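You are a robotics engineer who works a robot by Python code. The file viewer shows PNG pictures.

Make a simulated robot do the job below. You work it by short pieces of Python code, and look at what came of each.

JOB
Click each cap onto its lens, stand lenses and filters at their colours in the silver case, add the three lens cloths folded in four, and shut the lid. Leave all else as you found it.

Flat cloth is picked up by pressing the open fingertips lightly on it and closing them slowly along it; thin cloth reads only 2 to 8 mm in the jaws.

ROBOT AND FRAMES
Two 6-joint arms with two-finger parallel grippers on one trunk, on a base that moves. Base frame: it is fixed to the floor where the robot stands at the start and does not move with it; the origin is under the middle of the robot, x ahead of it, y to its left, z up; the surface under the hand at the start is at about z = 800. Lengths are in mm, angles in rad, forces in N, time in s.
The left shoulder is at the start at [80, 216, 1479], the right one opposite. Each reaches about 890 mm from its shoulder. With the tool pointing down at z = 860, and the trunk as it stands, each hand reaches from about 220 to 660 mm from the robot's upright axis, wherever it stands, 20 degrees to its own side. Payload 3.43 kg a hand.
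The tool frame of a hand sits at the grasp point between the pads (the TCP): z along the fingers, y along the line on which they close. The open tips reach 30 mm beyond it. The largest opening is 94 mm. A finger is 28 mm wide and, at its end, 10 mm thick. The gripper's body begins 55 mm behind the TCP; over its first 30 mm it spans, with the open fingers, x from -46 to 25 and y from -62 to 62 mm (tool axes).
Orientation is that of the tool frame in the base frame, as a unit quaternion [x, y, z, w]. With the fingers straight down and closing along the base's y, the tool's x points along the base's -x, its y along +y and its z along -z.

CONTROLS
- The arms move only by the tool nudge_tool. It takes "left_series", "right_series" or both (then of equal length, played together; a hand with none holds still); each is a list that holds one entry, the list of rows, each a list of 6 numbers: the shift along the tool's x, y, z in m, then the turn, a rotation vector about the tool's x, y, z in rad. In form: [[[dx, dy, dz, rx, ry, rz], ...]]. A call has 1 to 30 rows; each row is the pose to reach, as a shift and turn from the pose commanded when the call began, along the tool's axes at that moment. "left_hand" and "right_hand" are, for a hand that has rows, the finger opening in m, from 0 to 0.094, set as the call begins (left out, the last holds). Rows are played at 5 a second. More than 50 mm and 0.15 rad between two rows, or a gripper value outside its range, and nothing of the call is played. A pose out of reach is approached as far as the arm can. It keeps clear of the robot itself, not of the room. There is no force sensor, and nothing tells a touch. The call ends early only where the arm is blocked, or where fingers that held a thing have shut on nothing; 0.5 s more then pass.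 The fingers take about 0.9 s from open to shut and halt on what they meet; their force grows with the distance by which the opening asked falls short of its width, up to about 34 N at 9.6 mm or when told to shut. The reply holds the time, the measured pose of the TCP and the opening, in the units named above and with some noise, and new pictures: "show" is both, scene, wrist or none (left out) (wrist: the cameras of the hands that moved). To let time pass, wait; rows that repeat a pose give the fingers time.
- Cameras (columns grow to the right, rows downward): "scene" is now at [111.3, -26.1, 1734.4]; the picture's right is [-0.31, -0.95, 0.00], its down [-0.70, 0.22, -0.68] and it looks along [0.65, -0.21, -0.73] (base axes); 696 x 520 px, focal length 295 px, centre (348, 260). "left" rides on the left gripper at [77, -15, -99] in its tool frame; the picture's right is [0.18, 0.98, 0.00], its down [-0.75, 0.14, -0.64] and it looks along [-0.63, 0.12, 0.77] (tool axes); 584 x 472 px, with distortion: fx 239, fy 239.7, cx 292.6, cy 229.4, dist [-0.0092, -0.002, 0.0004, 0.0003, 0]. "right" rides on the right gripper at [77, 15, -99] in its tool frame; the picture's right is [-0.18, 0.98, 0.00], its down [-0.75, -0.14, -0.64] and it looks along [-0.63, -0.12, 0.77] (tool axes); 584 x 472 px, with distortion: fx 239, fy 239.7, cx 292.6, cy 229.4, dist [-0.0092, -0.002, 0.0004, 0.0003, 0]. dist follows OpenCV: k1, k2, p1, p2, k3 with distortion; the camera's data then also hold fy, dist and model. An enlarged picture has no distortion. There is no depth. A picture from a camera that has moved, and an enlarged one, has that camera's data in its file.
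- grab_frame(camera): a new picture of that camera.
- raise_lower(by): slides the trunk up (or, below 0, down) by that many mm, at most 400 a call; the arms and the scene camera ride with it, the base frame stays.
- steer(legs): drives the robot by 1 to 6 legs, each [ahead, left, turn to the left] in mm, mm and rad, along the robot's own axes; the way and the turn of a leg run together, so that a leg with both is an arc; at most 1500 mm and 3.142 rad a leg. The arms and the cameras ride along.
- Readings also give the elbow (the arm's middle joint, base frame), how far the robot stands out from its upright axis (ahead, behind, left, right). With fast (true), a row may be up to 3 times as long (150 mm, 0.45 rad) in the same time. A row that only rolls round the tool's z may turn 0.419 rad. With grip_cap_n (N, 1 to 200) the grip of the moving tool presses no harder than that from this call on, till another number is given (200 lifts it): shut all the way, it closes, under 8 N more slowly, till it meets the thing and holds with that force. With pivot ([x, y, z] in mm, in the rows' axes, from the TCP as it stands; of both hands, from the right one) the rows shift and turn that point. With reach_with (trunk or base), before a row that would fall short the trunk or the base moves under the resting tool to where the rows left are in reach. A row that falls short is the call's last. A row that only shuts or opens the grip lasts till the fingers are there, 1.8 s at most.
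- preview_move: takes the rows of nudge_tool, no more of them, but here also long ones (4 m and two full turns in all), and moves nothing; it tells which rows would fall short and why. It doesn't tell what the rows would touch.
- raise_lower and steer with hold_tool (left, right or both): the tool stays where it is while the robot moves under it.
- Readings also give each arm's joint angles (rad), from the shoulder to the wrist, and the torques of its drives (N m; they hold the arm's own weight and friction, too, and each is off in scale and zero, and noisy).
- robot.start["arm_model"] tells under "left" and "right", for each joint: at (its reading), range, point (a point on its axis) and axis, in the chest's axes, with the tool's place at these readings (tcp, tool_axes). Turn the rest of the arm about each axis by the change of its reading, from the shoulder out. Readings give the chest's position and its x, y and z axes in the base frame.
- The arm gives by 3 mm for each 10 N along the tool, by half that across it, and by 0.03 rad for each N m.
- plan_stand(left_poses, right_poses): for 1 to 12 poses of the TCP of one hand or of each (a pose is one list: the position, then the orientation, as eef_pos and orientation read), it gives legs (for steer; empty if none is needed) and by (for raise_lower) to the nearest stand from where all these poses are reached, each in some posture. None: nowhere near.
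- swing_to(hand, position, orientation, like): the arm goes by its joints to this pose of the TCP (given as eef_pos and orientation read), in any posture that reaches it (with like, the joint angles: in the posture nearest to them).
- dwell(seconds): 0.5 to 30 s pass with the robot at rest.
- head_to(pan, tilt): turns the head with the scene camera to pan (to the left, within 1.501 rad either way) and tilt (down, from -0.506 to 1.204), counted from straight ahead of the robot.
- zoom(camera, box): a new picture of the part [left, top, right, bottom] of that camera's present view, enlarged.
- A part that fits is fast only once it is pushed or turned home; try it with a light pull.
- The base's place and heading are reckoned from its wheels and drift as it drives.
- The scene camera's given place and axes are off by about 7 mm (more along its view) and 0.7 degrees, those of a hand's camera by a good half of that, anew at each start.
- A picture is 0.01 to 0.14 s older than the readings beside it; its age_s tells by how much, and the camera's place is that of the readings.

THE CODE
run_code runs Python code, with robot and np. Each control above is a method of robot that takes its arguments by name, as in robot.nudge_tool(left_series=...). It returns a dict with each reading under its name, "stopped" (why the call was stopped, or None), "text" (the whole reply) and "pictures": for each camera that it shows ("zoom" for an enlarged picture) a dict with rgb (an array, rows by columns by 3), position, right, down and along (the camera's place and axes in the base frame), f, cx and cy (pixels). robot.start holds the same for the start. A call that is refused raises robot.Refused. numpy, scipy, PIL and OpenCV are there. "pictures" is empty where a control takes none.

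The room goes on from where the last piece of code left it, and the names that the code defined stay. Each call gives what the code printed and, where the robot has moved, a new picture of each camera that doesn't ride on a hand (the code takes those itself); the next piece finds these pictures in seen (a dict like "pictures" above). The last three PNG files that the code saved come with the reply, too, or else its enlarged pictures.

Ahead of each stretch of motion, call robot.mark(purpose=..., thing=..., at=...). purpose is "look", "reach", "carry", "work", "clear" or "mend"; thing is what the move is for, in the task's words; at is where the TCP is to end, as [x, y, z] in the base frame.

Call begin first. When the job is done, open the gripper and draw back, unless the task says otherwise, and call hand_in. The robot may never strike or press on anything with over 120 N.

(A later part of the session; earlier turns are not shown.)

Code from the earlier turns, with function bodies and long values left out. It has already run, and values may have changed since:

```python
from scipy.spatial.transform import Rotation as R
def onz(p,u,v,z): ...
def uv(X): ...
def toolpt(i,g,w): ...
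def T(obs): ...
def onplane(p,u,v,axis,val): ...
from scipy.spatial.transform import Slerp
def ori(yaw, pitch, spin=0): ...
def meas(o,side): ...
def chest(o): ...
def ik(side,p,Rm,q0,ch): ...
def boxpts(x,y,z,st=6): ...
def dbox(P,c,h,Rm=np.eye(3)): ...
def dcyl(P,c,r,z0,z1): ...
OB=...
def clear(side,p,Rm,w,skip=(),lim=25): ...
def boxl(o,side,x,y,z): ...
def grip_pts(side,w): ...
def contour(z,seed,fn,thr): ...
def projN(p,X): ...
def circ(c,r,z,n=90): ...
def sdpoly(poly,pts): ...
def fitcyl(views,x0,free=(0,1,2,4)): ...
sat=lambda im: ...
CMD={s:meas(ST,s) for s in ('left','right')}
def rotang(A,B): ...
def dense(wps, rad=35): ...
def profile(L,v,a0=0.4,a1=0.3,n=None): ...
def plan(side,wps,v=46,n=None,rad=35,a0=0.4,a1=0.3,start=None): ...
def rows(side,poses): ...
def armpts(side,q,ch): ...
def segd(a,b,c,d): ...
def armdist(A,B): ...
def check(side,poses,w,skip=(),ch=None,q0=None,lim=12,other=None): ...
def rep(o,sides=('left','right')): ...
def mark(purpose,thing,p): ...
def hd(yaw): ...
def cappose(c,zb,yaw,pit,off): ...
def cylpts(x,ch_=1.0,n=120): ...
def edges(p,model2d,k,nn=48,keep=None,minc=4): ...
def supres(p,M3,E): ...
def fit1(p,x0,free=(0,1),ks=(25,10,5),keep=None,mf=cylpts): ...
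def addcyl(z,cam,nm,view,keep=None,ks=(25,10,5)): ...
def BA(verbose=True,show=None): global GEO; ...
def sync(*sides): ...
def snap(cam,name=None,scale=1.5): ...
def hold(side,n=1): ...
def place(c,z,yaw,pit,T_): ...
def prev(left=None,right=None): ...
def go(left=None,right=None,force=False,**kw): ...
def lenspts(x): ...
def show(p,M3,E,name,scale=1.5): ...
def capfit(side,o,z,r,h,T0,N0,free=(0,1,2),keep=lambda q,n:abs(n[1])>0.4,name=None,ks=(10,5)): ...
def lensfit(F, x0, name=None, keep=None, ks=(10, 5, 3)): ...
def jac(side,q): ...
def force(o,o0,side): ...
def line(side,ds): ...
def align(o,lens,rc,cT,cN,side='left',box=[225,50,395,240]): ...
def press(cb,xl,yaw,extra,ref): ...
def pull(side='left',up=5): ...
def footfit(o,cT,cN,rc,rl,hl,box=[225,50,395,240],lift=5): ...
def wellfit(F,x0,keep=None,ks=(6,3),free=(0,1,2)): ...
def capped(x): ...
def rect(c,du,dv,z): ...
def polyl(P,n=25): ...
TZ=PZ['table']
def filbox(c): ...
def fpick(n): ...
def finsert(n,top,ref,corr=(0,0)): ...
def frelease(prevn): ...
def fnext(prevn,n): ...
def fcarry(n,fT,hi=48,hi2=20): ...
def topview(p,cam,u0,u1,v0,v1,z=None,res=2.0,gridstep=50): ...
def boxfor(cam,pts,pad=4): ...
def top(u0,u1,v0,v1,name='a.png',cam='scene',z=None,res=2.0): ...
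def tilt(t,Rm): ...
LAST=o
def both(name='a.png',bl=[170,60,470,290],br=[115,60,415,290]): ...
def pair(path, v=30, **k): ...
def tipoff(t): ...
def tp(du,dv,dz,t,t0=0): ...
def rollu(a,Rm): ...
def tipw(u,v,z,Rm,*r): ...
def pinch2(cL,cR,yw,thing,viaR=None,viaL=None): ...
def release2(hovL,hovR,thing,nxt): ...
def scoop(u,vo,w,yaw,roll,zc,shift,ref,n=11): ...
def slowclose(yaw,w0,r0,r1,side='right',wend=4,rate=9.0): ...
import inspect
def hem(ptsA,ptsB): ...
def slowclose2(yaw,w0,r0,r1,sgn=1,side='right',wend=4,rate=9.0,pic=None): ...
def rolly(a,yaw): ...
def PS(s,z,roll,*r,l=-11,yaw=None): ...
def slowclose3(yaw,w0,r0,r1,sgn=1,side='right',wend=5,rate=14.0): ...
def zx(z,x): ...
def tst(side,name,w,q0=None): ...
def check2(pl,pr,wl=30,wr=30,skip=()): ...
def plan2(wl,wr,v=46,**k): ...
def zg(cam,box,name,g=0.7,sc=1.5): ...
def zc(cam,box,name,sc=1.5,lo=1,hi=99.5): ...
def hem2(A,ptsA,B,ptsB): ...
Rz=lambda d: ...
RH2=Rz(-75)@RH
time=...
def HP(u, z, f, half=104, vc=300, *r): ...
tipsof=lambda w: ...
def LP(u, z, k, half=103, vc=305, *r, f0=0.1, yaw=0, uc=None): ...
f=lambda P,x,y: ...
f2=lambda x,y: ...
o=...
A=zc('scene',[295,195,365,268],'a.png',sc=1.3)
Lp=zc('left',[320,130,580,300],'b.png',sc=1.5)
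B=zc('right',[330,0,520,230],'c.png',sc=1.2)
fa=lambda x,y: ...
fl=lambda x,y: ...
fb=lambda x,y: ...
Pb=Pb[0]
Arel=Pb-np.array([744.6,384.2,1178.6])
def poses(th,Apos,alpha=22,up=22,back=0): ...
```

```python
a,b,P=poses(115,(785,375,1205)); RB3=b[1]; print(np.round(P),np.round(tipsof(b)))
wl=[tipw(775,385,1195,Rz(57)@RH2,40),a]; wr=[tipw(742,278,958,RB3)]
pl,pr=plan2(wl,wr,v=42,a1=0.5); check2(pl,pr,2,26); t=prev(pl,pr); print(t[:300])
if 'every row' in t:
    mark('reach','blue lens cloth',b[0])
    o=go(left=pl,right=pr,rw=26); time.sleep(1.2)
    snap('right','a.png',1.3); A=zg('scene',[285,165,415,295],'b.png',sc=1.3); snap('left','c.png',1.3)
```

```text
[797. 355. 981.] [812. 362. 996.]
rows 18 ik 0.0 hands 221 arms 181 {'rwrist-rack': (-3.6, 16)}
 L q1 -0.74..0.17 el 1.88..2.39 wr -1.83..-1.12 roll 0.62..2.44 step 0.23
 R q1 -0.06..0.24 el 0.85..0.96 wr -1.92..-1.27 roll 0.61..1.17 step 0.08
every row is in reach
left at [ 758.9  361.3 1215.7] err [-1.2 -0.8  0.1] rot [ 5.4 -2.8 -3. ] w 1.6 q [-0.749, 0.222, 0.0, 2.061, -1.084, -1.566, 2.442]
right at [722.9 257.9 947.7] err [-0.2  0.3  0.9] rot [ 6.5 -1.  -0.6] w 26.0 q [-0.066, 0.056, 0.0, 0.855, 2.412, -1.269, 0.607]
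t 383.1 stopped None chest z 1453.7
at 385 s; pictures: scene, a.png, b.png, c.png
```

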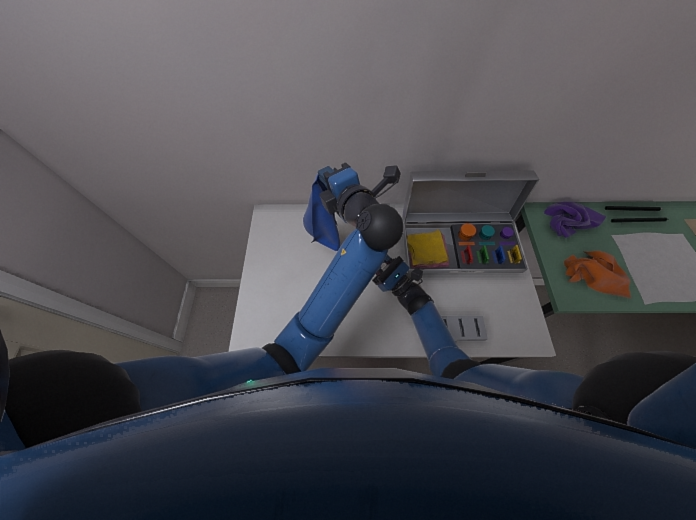

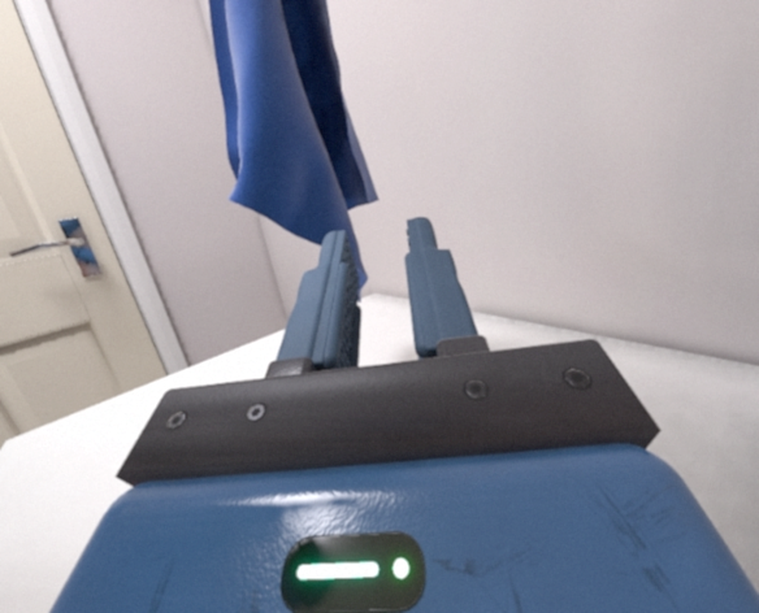

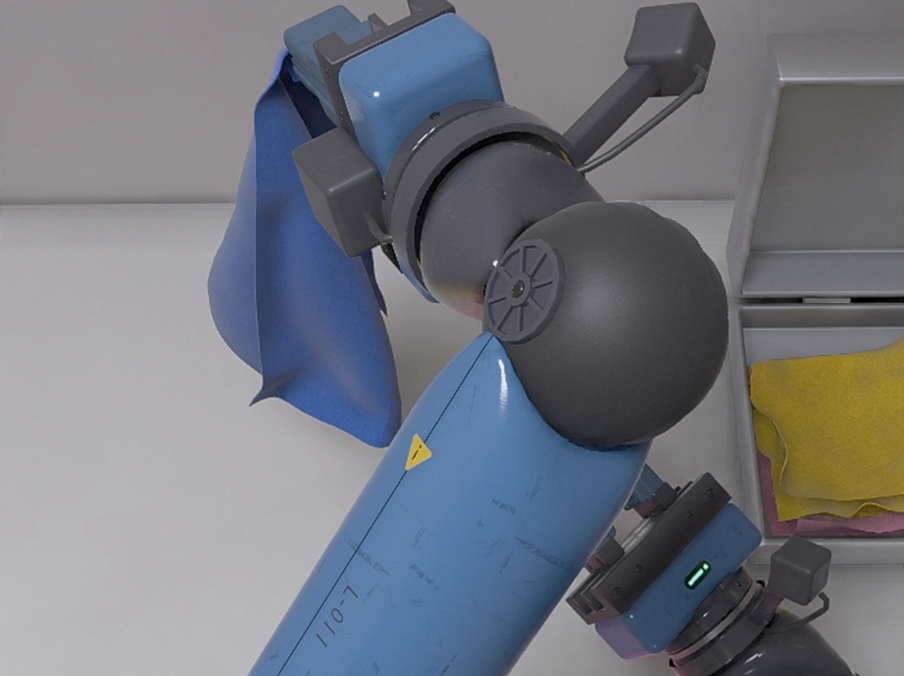

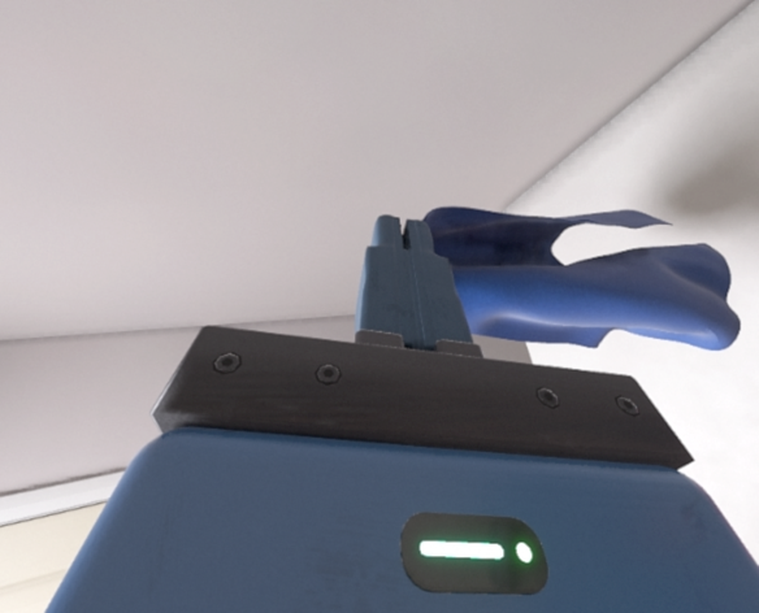

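```python
top(470,640,-110,170,'a.png',z=825,res=3.5); ch=chest(LAST); print(np.round(armpts('right',LAST['right_joint angles'],ch),1)); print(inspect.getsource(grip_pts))
import re
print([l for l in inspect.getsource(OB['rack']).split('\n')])
print(o['right_joint torques'])
```

```text
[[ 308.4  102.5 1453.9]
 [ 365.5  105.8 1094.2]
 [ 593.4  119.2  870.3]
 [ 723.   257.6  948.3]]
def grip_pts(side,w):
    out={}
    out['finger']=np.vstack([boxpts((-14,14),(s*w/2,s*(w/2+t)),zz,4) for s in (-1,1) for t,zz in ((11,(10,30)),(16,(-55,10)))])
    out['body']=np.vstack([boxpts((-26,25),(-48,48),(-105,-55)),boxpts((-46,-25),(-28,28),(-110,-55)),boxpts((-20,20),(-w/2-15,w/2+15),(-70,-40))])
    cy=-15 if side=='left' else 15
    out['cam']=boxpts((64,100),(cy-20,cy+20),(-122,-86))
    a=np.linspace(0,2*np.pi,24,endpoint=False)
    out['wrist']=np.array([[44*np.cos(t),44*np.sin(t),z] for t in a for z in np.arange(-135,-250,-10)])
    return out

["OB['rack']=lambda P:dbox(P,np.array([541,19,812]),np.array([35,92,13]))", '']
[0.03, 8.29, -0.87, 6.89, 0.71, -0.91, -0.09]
at 385 s; pictures: a.png
```

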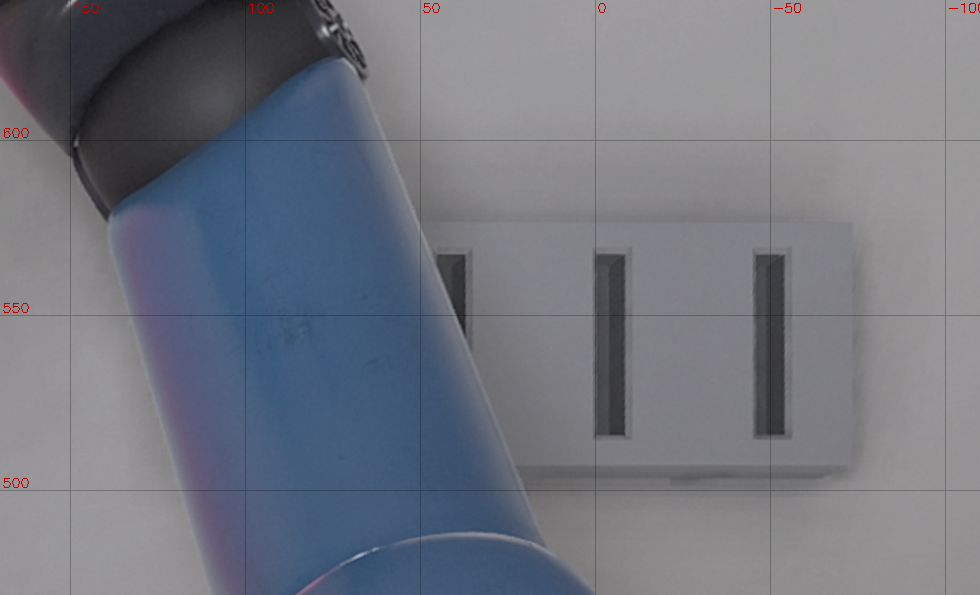

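```python
B=zc('right',[160,40,330,240],'a.png',sc=1.5); Lp=zc('left',[400,140,584,290],'b.png',sc=1.3); A=zc('scene',[300,205,360,262],'c.png',sc=1.2)
```

```text
at 385 s; pictures: a.png, b.png, c.png
```

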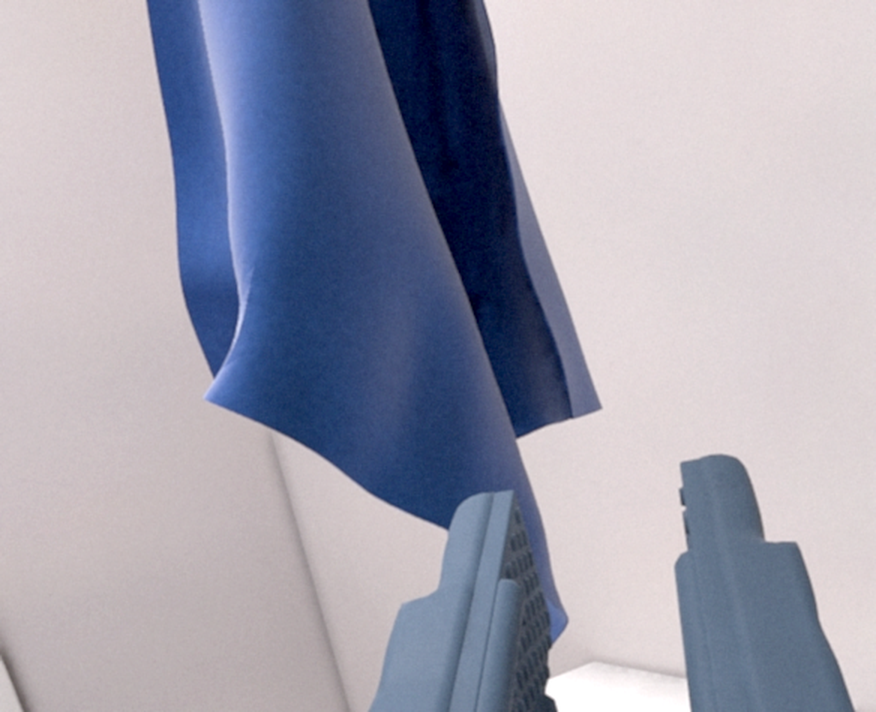

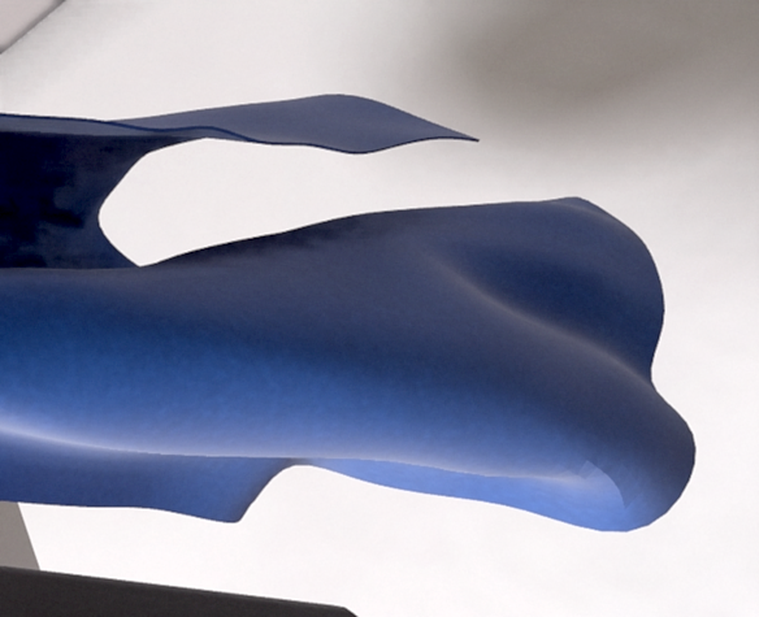

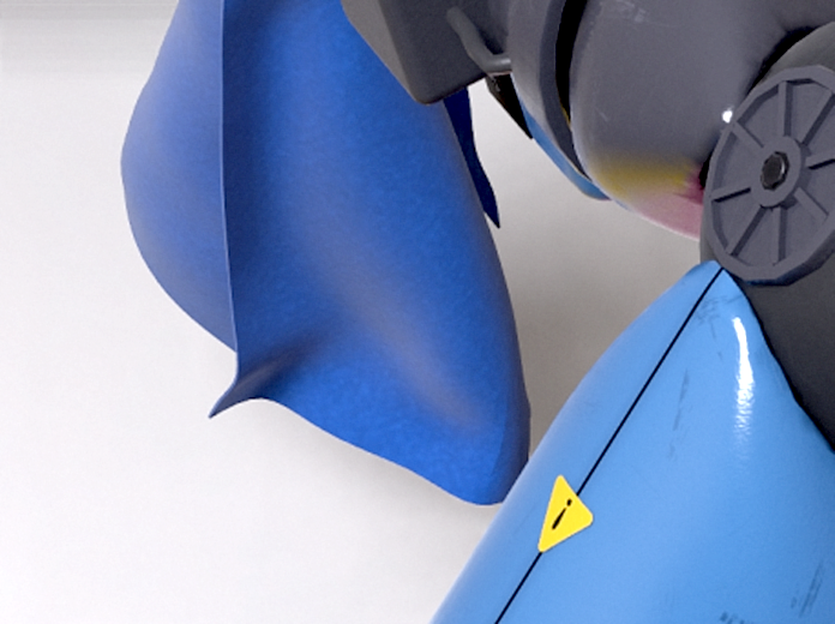

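```python
fa=lambda x,y:(A,x/1.2,y/1.2); fl=lambda x,y:(Lp,x/1.3,y/1.3); fb=lambda x,y:(B,x/1.5,y/1.5)
print('P',T([fa(499,227),fl(479,140),fb(573,417)]),T([fl(479,140),fb(573,417)]),T([fa(499,227),fl(479,140)]))
print('D',T([fa(210,417),fb(205,398)]))
sc_=lambda pts,k:[(x/k,y/k) for x,y in pts]
hem2(B,sc_([(573,417),(560,360),(545,315),(522,250),(512,170)],1.5),Lp,sc_([(479,140),(440,139),(400,146),(360,152),(310,145),(250,141),(210,127),(100,121)],1.3)); print()
hem2(B,sc_([(585,413),(601,408)],1.5),Lp,sc_([(479,140),(430,122),(380,103),(340,95),(300,98)],1.3)); print()
hem2(A,sc_([(490,504),(440,488),(380,458),(310,425),(525,460),(529,400)],1.2),Lp,sc_([(430,210),(575,197),(630,228),(660,270),(663,320),(651,380),(690,425),(693,470),(660,518),(620,531),(560,522),(500,503),(380,487),(300,464)],1.3));
```

```text
P (array([796.2, 353.4, 982. ]), [1.5, 1.7, 0.6]) (array([795.8, 352. , 982.5]), [0.8, 0.8]) (array([798.7, 354.4, 976.2]), [1.0, 1.0])
D (array([ 724.5,  423.7, 1005.6]), [0.9, 0.9])
(382.0, 278.0) [321. 110.] [802.3 361.9 982.5] [0. 0.]
(373.3333333333333, 240.0) [313. 111.] [798.6 358.3 997.6] [0. 0.]
(363.3333333333333, 210.0) [288. 115.] [ 797.6  359.9 1009.5] [0. 0.]
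(348.0, 166.66666666666666) [278. 117.] [ 793.   356.6 1025. ] [1. 1.]
(341.3333333333333, 113.33333333333333) [278. 117.] [ 788.7  349.8 1041.2] [0.3 0.3]

(390.0, 275.3333333333333) [349. 100.] [801.1 354.7 982.9] [0. 0.]
(400.6666666666667, 272.0) [299.  82.] [813.8 363.2 983.5] [0. 0.]

(408.33333333333337, 420.0) [510. 241.] [753.6 359.9 909. ] [0. 0.]
(366.6666666666667, 406.6666666666667) [422. 399.] [710.7 367.6 995.7] [0.1 0.1]
(316.6666666666667, 381.6666666666667) [401. 155.] [809.9 397.1 835.6] [0. 0.]
(258.33333333333337, 354.1666666666667) [331. 162.] [818.3 418.2 841.4] [0.1 0.1]
(437.5, 383.33333333333337) [499. 401.] [ 707.5  346.3 1014.9] [0. 0.]
(440.83333333333337, 333.33333333333337) [492. 185.] [768.5 348.3 939.7] [0. 0.]
at 385 s; pictures: none, as the robot has not moved
```

```python
g=tipw(814,364.5,998,RB3)
pr=plan('right',[tipw(*(np.array([814,364.5,998])-RB3[:,2]*60+[1.5,-1.5,0]),RB3,20),g],v=20,a0=0.3,a1=0.5); check2(hold('left'),pr,2,24)
o=go(right=pr,rw=23)
B=zc('right',[215,90,395,260],'a.png',sc=1); Lp=zc('left',[440,120,584,260],'b.png',sc=1)
```

```text
rows 8 ik 0.0 hands 151 arms 122 {'rwrist-rack': (4.2, 0)}
 L q1 -0.74..-0.74 el 2.06..2.06 wr -1.57..-1.57 roll 2.44..2.44 step 0.00
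 R q1 -0.29..-0.08 el 0.76..0.85 wr -1.26..-1.08 roll 0.51..0.60 step 0.04
right at [795.  344.1 988.6] err [-0.  -0.1  1.8] rot [ 6.5 -1.  -0.6] w 23.2 q [-0.29, 0.239, 0.0, 0.775, 2.574, -1.079, 0.518]
t 387.0 stopped None chest z 1453.7
at 388 s; pictures: scene, a.png, b.png
```

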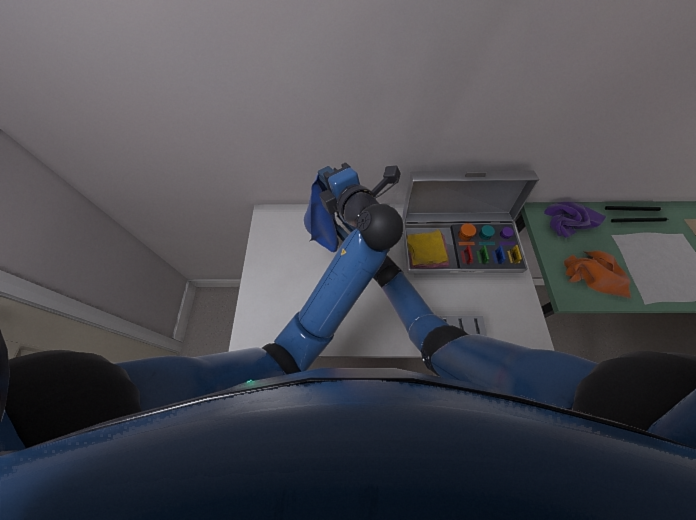

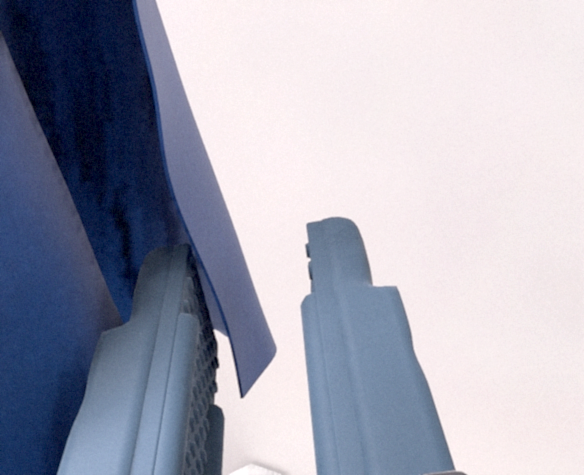

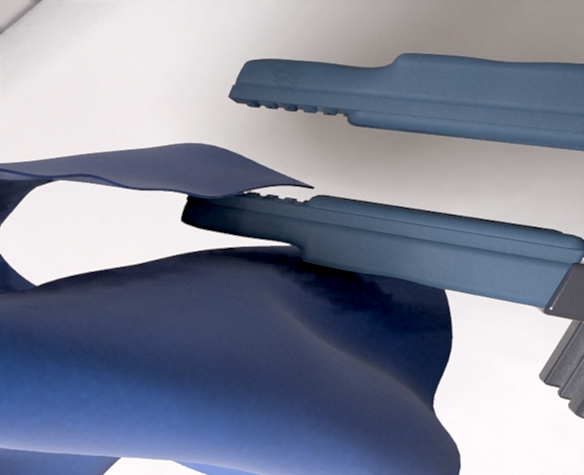

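```python
o=go(right=hold('right'),rw=0,grip_cap_n=20,quiet=True); print(o['right_gripper_width'])
def HQ(u,z,f,half=102,vc=300,*r,lat=(0.70,0.55)):
    out=[]
    for sg,la in zip((1,-1),lat):
        zt=np.array([f,-sg*la,-np.sqrt(1-la*la-f*f)]); out.append(tipw(u,vc+sg*half,z,zx(zt,[0,-sg,0]),*r))
    return out
a,b=HQ(650,1070,0.36)
wl=[tipw(752,410,1165,zx([0.72,-0.5,-0.48],[-0.3,-0.9,0.3]),45),a]
wr=[tipw(765,290,1020,zx([0.55,0.78,-0.25],[0,0,1]),45),b]
pl,pr=plan2(wl,wr,v=40,a1=0.45); check2(pl,pr,2,2); t=prev(pl,pr); print(t[:300])
print(np.round([np.linalg.norm(tipsof(x)-tipsof(y)) for x,y in zip(pl,pr)]))
```

```text
1.6
rows 15 ik 0.0 hands 134 arms 100 {}
 L q1 -0.73..0.14 el 2.10..2.42 wr -1.64..-1.28 roll 1.48..2.42 step 0.21
 R q1 -0.27..0.12 el 0.90..2.36 wr -1.78..-0.80 roll 0.60..1.85 step 0.29
every row is in reach
[206. 200. 194. 191. 189. 190. 192. 194. 198. 199. 196. 192. 194. 200.
 204.]
at 389 s; pictures: scene
```

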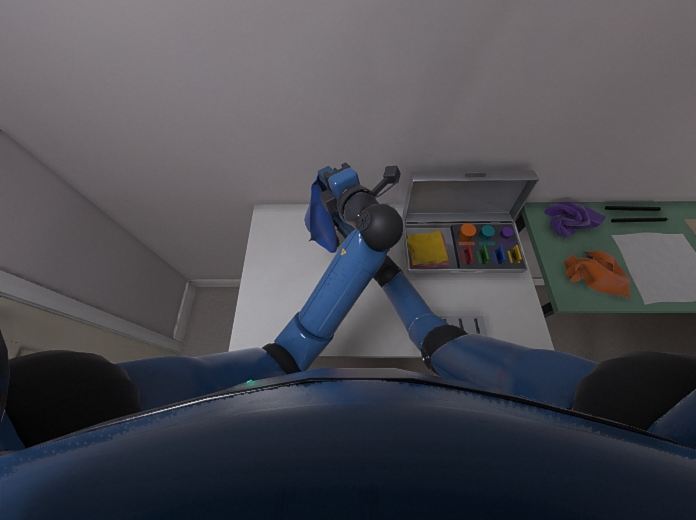

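```python
wl=[tipw(750,398,1152,zx([0.72,-0.5,-0.48],[-0.3,-0.9,0.3]),45),a]
wr=[tipw(762,298,1028,zx([0.55,0.78,-0.25],[0,0,1]),45),b]
pl,pr=plan2(wl,wr,v=33,a1=0.45); check2(pl,pr,2,2); t=prev(pl,pr); print(t[:300])
print(np.round([np.linalg.norm(tipsof(x)-tipsof(y)) for x,y in zip(pl,pr)]))
if 'every row' in t:
    mark('work','blue lens cloth',b[0])
    o=go(left=pl,right=pr); time.sleep(1.0)
    A=zg('scene',[270,190,440,330],'a.png',sc=1.3); snap('left','b.png',1); snap('right','c.png',1)
```

```text
rows 18 ik 0.0 hands 124 arms 82 {}
 L q1 -0.73..0.14 el 2.09..2.40 wr -1.64..-1.24 roll 1.48..2.43 step 0.17
 R q1 -0.27..0.12 el 0.88..2.36 wr -1.78..-0.78 roll 0.58..1.88 step 0.24
every row is in reach
[205. 198. 190. 183. 178. 173. 171. 170. 170. 172. 176. 178. 179. 180.
 183. 190. 199. 204.]
left at [ 638.4  422.5 1088.6] err [-0.8 -0.5  0.1] rot [ 0.1 -4.9 -0.7] w 1.6 q [0.136, -0.213, 0.0, 2.295, 0.838, -1.637, 1.478]
right at [ 639.   180.7 1093.1] err [-0.2 -0.8  0.5] rot [ 6.7 -2.2 -3.1] w 1.6 q [0.129, -0.157, 0.0, 2.356, 0.66, -1.784, 1.585]
t 393.4 stopped None chest z 1453.7
at 395 s; pictures: scene, a.png, b.png, c.png
```

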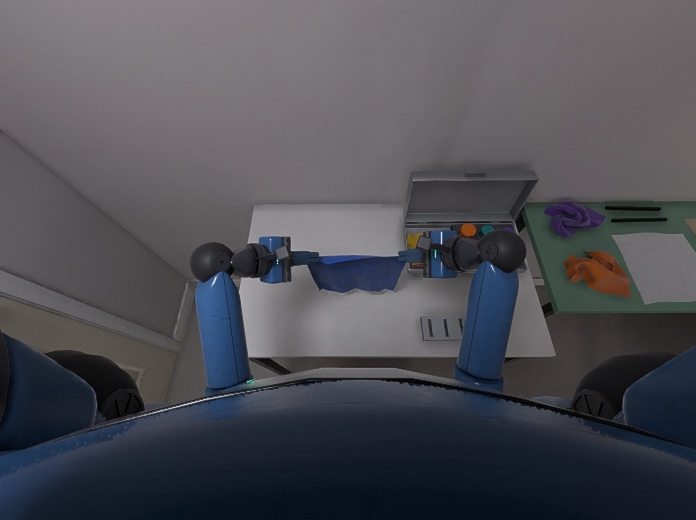

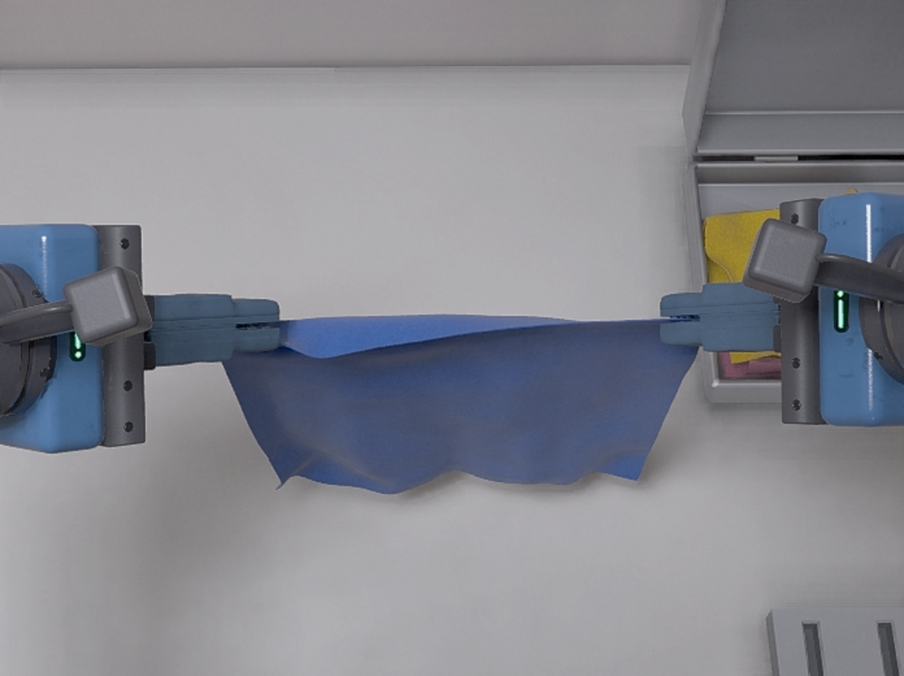

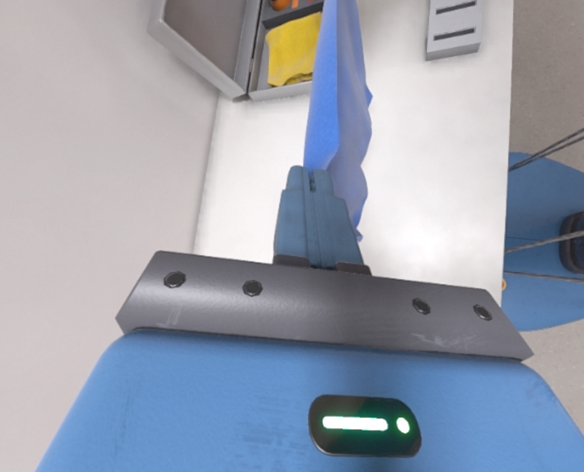

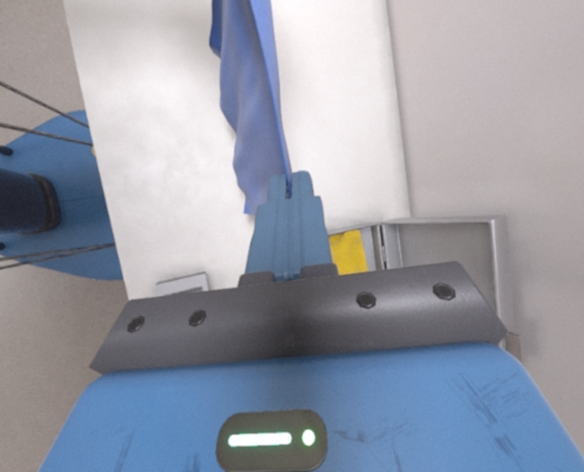

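```python
A=zc('scene',[300,240,410,305],'a.png',sc=1.4); Lp=zc('left',[240,0,420,260],'b.png',sc=1.2); B=zc('right',[180,0,360,240],'c.png',sc=1.2)
```

```text
at 395 s; pictures: a.png, b.png, c.png
```

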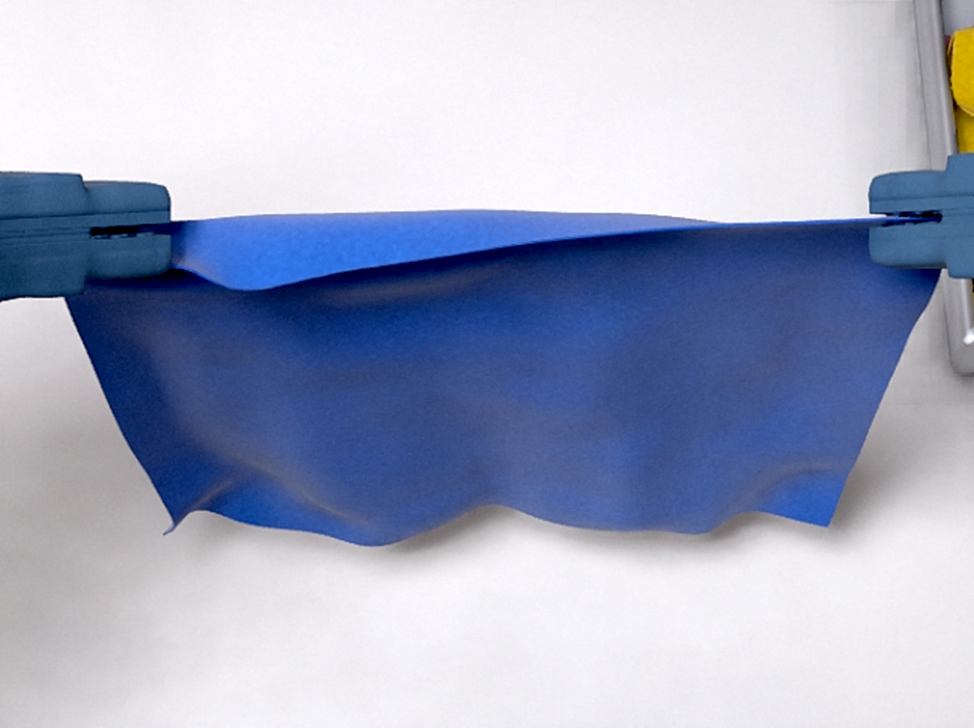

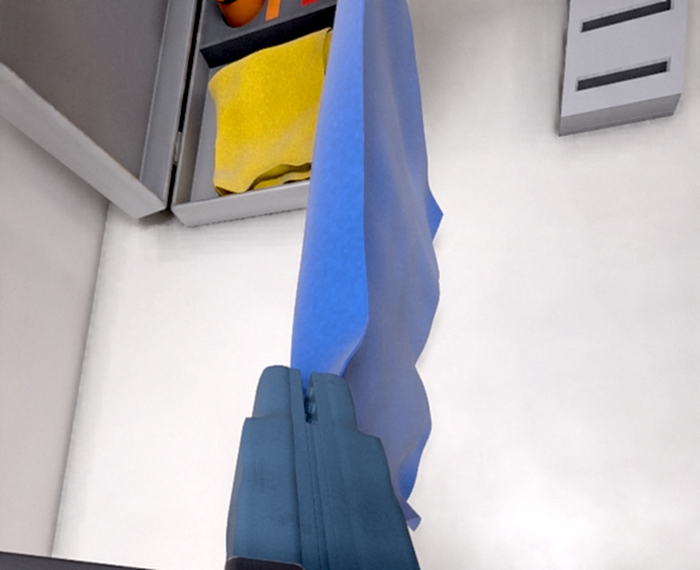

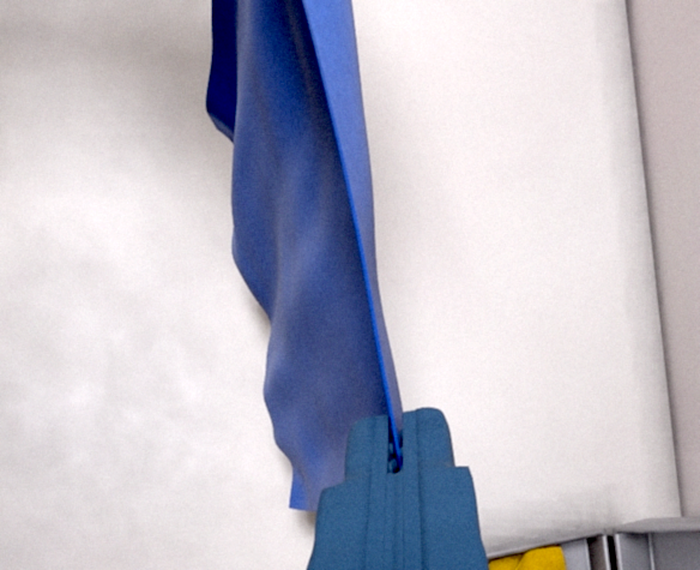

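```python
fa=lambda x,y:(A,x/1.4,y/1.4); fl=lambda x,y:(Lp,x/1.2,y/1.2); fb=lambda x,y:(B,x/1.2,y/1.2)
print(T([fa(828,525),fb(289,508),fl(443,215)]),T([fa(164,535),fl(420,530)]))
W=[HQ(648,1036,0.32,103,303,10),HQ(668,1012,0.27,103,305,15),HQ(736,946,0.15,103,305,20),HQ(794,890,0.1,103,305)]
pl,pr=plan2([w[0] for w in W],[w[1] for w in W],v=24,a0=0.3,a1=0.25); check2(pl,pr,2,2)
mark('work','blue lens cloth',LP(665,818,1)[1][0])
o=go(left=pl,right=pr)
top(560,840,130,480,'a.png',res=2.5)
```

```text
(array([648.6, 189.6, 848.9]), [0.1, 1.0, 1.0]) (array([639.3, 413.9, 867.6]), [0.3, 0.3])
rows 13 ik 0.0 hands 183 arms 132 {}
 L q1 0.09..0.14 el 1.17..2.27 wr -1.64..-1.47 roll 1.35..1.47 step 0.13
 R q1 0.06..0.12 el 1.27..2.34 wr -1.77..-1.51 roll 1.45..1.58 step 0.12
left at [791.4 428.7 911.6] err [ 0.4 -0.3  0.4] rot [ 0.2  0.3 -1.4] w 1.6 q [0.091, 0.314, 0.0, 1.171, 0.789, -1.47, 1.351]
right at [791.  186.3 915.7] err [0.  0.8 0.8] rot [ 1.4 -1.1 -0.2] w 1.6 q [0.056, 0.304, 0.0, 1.278, 0.59, -1.511, 1.459]
t 398.3 stopped None chest z 1453.7
at 398 s; pictures: scene, a.png
```

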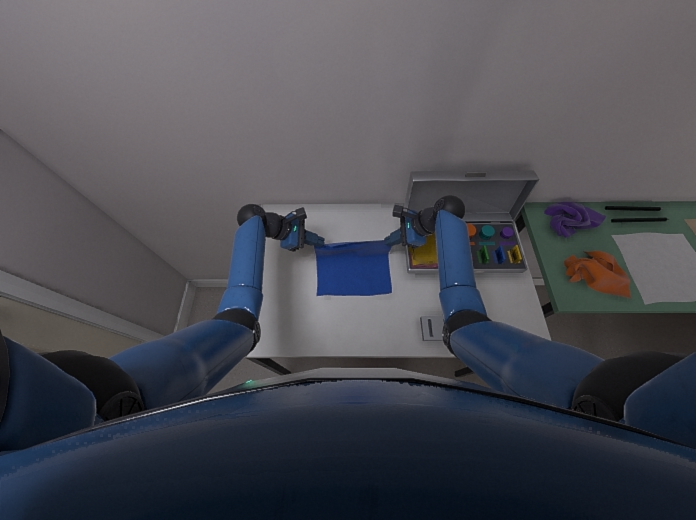

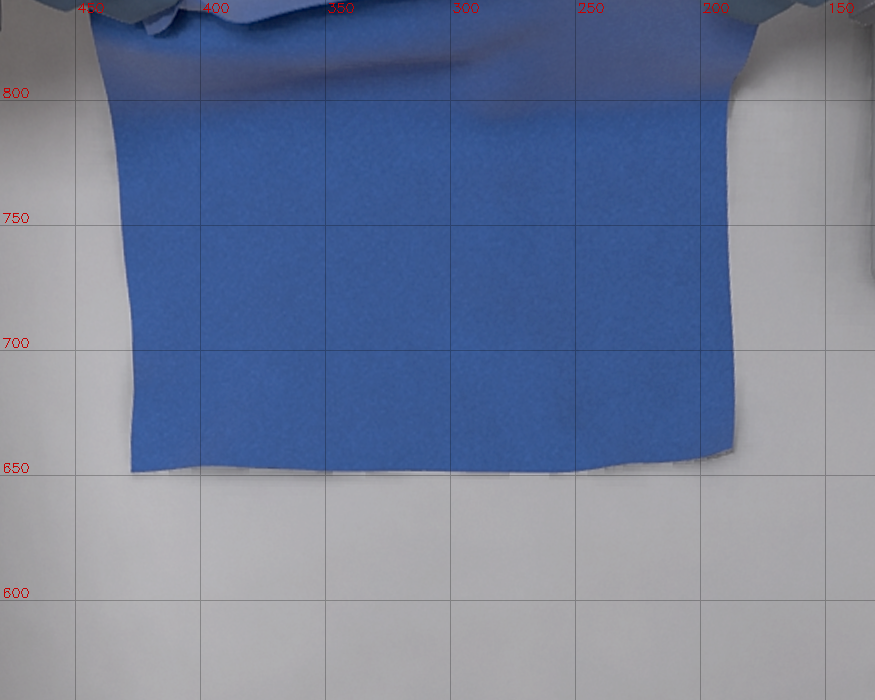

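```python
def LQ(u,z,k,half=102,vc=304,*r,dl=0):
    out=[]
    for sg,la in ((1,0.70),(-1,0.55)):
        Ra=zx([0.1,-sg*la,-np.sqrt(1-la*la-0.01)],[0,-sg,0]); Rb=zx([0.45,-sg*0.45,-0.77],[-1,-sg,0])
        if sg<0: Rb=Rz(-10)@Rb
        Rm=Slerp([0,1],R.from_matrix([Ra,Rb]))(k).as_matrix()
        out.append(tipw(u+(dl if sg>0 else 0),vc+sg*half,z,Rm,*r))
    return out
W2=[LQ(756,886,0.25,102.5,305,25,dl=2),LQ(700,860,0.75,102,304,20,dl=5),LQ(671,838,1,102,303,8,dl=6),LQ(674,817,1,102,303,dl=6)]
pl,pr=plan2([w[0] for w in W2],[w[1] for w in W2],v=28,a0=0.25,a1=0.4)
check2(pl,pr,2,2)
o=go(left=pl,right=pr)
top(560,840,130,480,'a.png',res=2.5); both('b.png',[100,20,520,340],[64,20,484,340])
```

```text
rows 15 ik 0.0 hands 111 arms 119 {'lfinger-table': (10.3, 14), 'rfinger-table': (10.3, 14)}
 L q1 -0.08..0.09 el 1.19..1.69 wr -1.47..-0.90 roll 0.63..1.34 step 0.08
 R q1 -0.06..0.05 el 1.29..1.74 wr -1.51..-0.83 roll 0.79..1.45 step 0.09
left at [666.9 418.2 839.5] err [ 0.4 -0.3 -0.6] rot [ 1.1 -2.4  2.2] w 1.6 q [-0.082, -0.218, 0.0, 1.607, 0.546, -0.899, 0.637]
right at [658.3 190.7 840.2] err [-0.   0.6  0.1] rot [ 1.6  2.9 -2.1] w 1.6 q [-0.063, -0.272, 0.0, 1.655, 0.475, -0.829, 0.794]
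t 401.9 stopped None chest z 1453.7
at 402 s; pictures: scene, a.png, b.png
```

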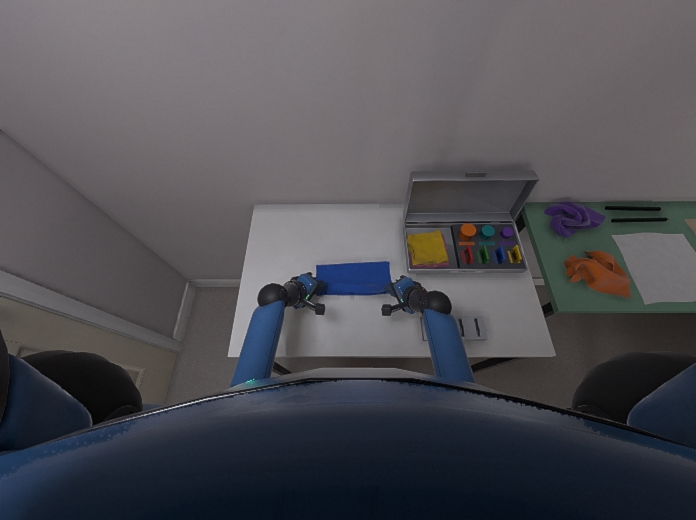

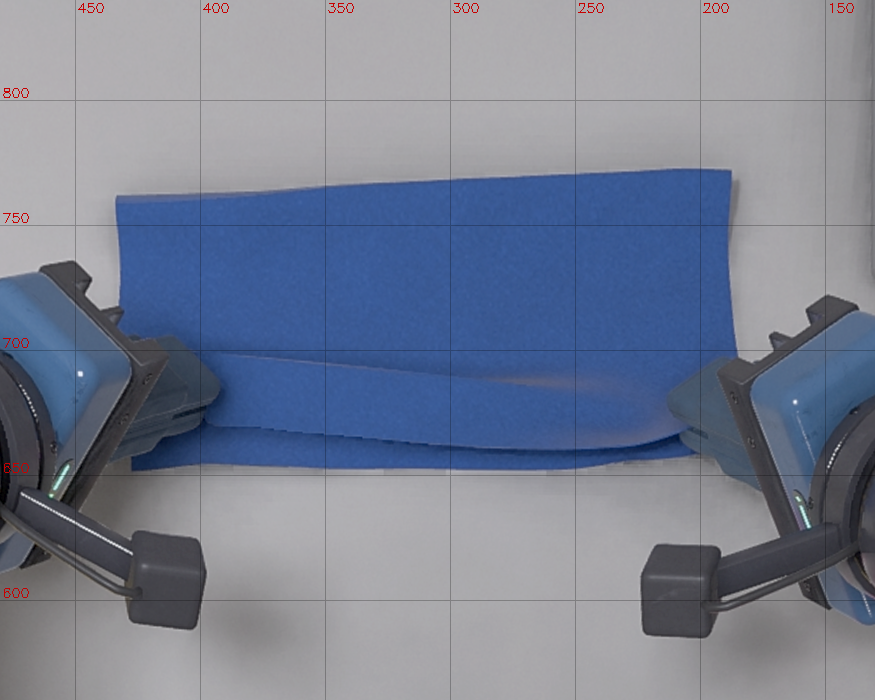

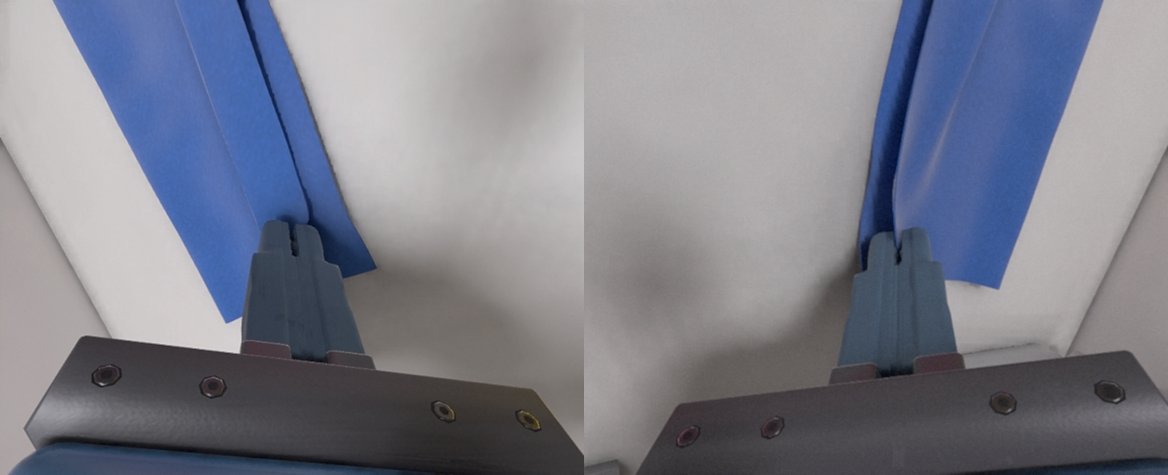

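```python
o=go(left=line('left',[[-5,0,-4],[-8,0,-6.5]]),right=line('right',[[-3,0,-4],[-4,0,-6.5]]),quiet=True)
mark('clear','blue lens cloth',CMD['right'][0]+[-16,-16,30])
o=go(left=hold('left'),right=hold('right'),lw=14,rw=14,grip_cap_n=200,quiet=True)
(pL,RL),(pR,RR)=CMD['left'],CMD['right']
wl=[(pL+RL@[0,0,-36],RL,12),tipw(640,500,900,rolly(-0.45,45))]
wr=[(pR+RR@[0,0,-36],RR,12),tipw(684,190,864,rolly(0.2,-25),20),tipw(714,203,843,rolly(0.02,0))]
pl,pr=plan2(wl,wr,v=36,a0=0.5); check2(pl,pr,14,14)
mark('reach','blue lens cloth',tipw(714,203,800,ori(0,0))[0])
o=go(left=pl,right=pr); Oref=o
top(560,840,130,480,'a.png',res=2.5); B=zg('right',[150,0,584,340],'b.png',sc=1.2); zg('left',[100,0,480,300],'c.png',sc=1.2)
```

```text
rows 14 ik 0.0 hands 121 arms 128 {'lfinger-table': (4.3, 0)}
 L q1 -0.07..0.16 el 1.62..2.01 wr -1.47..-0.90 roll 0.61..0.65 step 0.06
 R q1 -0.24..-0.01 el 1.43..1.79 wr -1.61..-0.85 roll 0.23..0.77 step 0.12
left at [630.1 508.7 927.2] err [-0.6 -0.6  0.2] rot [ 3.8 -7.1  0.9] w 13.6 q [0.154, -0.272, 0.0, 2.012, 0.356, -1.461, 0.648]
right at [713.1 202.8 874. ] err [-0.9  0.4  1. ] rot [ 2.7 -2.5 -3.3] w 13.6 q [-0.241, 0.166, 0.0, 1.449, 0.021, -1.606, 0.237]
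t 407.1 stopped None chest z 1453.7
at 407 s; pictures: scene, a.png, b.png, c.png
```

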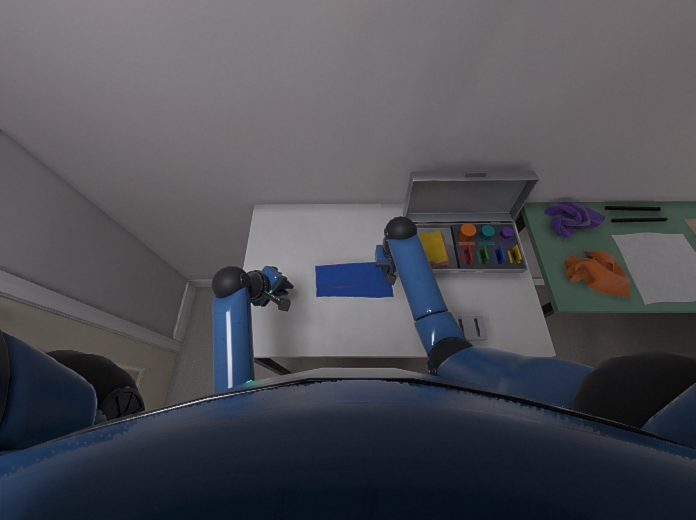

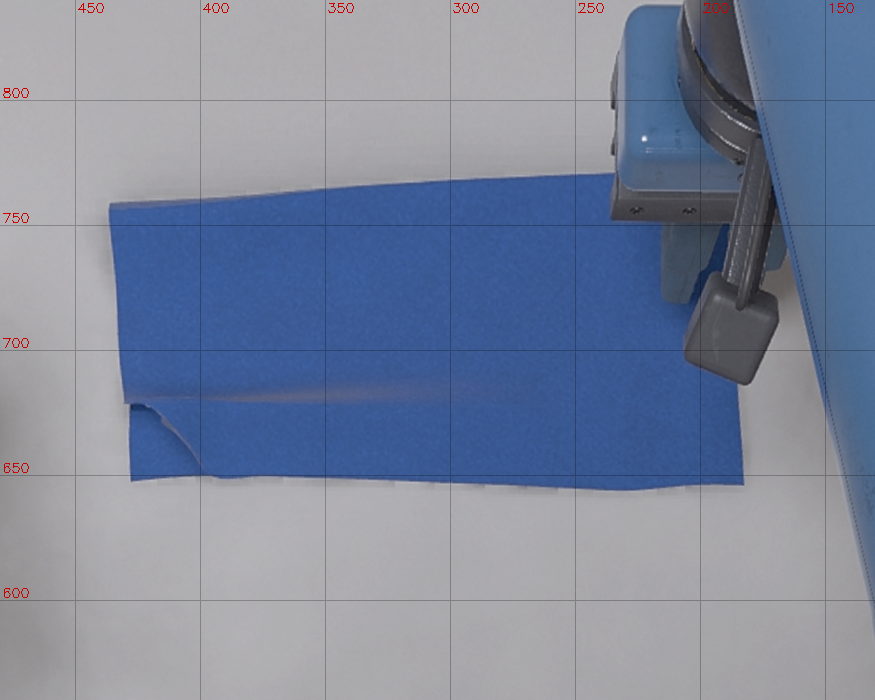

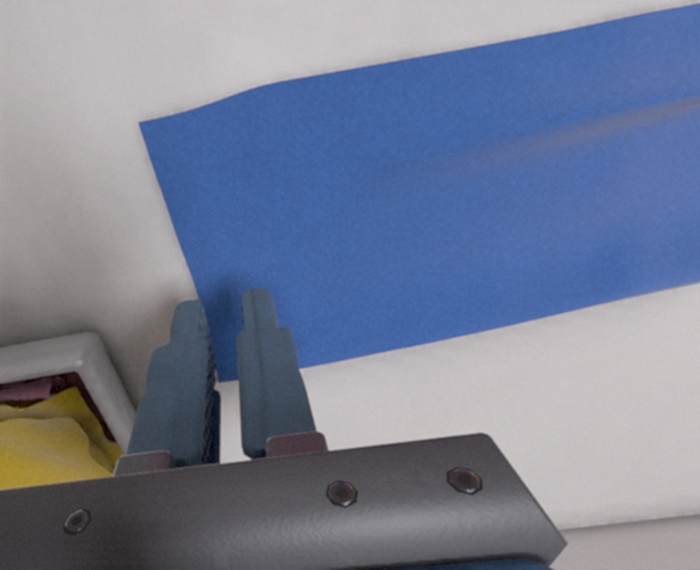

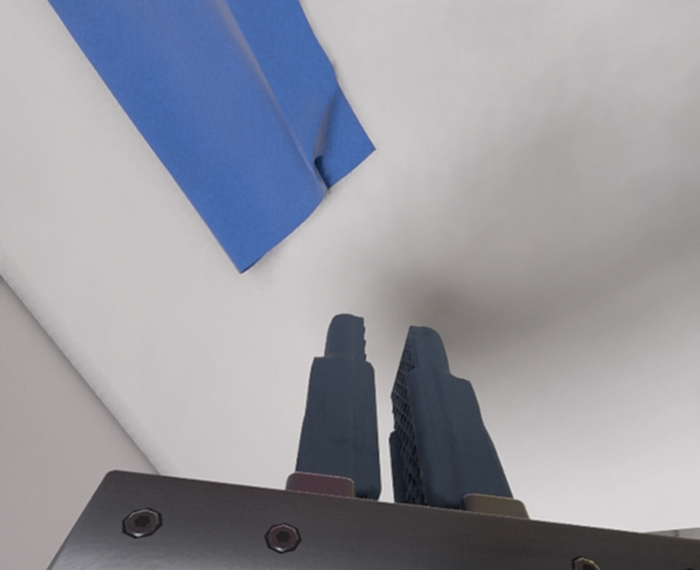

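```python
for p in [(139,123),(172,220),(195,285),(218,382)]: print(uv(onz(B,p[0]/1.2,p[1]/1.2,801.5)))
sync('right'); Rg=rolly(0.02,2); g=tipw(707,204,TZ+0.0,Rg)
o=go(right=plan('right',[tipw(707,204,822,Rg,8),g],v=11,a0=0.5,a1=0.22),rw=44,grip_cap_n=200); print(force(o,Oref,'right')[0],o['right_gripper_width'])
zg('right',[160,10,560,310],'a.png',sc=1)
```

```text
[645.7 183.7 801.5]
[681.3 186.1 801.5]
[712.4 188.6 801.5]
[774.6 187.2 801.5]
right at [707.7 203.7 831.2] err [0.7 0.3 2.2] rot [4.  1.4 0.3] w 43.6 q [-0.244, 0.175, 0.0, 1.3, 0.024, -1.471, 0.199]
t 408.8 stopped None chest z 1453.8
[ 1.1  0.7 -6.5] 43.6
at 409 s; pictures: scene, a.png
```

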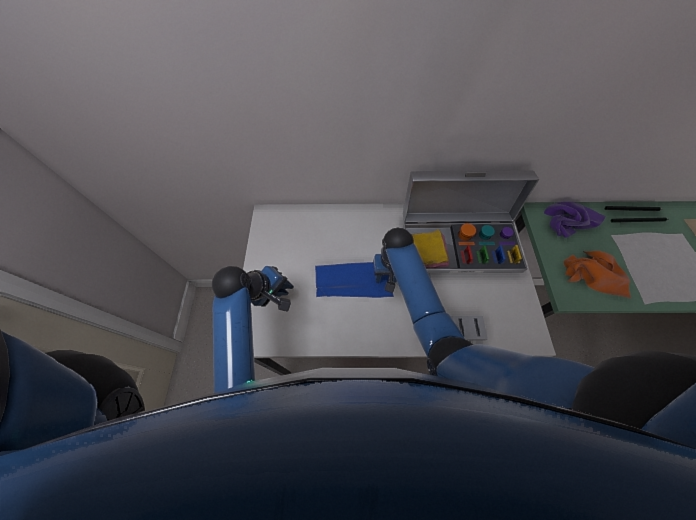

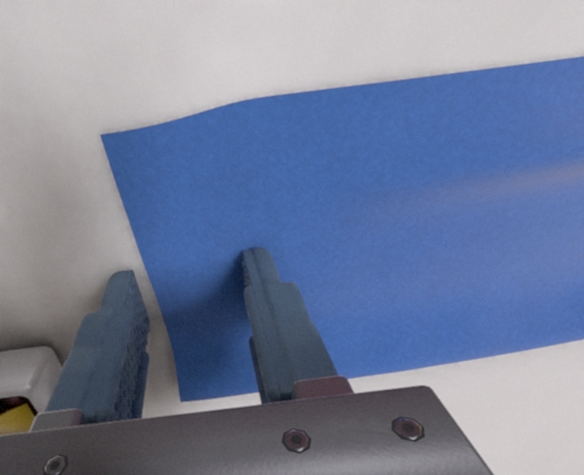

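```python
o=slowclose3(2,44,0.02,0.055,wend=4,rate=14)
zg('right',[200,60,420,260],'a.png',sc=1)
if 1.0<o['right_gripper_width']<12:
    o=go(right=hold('right'),rw=0,grip_cap_n=20,quiet=True); print(o['right_gripper_width'])
    mark('carry','blue lens cloth',np.array([815,100,848.]))
    t0=tipsof(CMD['right'])
    pr=plan('right',[tipw(t0[0],t0[1]+3,825,rolly(0.08,2),10),tipw(t0[0]+6,t0[1]+14,880,rolly(0.25,0))],v=26,a1=0.22)
    o=go(right=pr); print(o['right_gripper_width'])
    zg('right',[160,10,560,310],'b.png',sc=1); zg('scene',[305,235,425,320],'c.png',sc=1)
```

```text
w 3.6 z 831.5 412.0
4.0
right at [713.3 230.5 909. ] err [ 1.  -0.1 -0.1] rot [0.3 7.5 5.5] w 4.0 q [-0.195, 0.159, 0.0, 1.548, 0.248, -1.663, 0.213]
t 414.5 stopped None chest z 1453.7
4.0
at 415 s; pictures: scene, a.png, b.png, c.png
```

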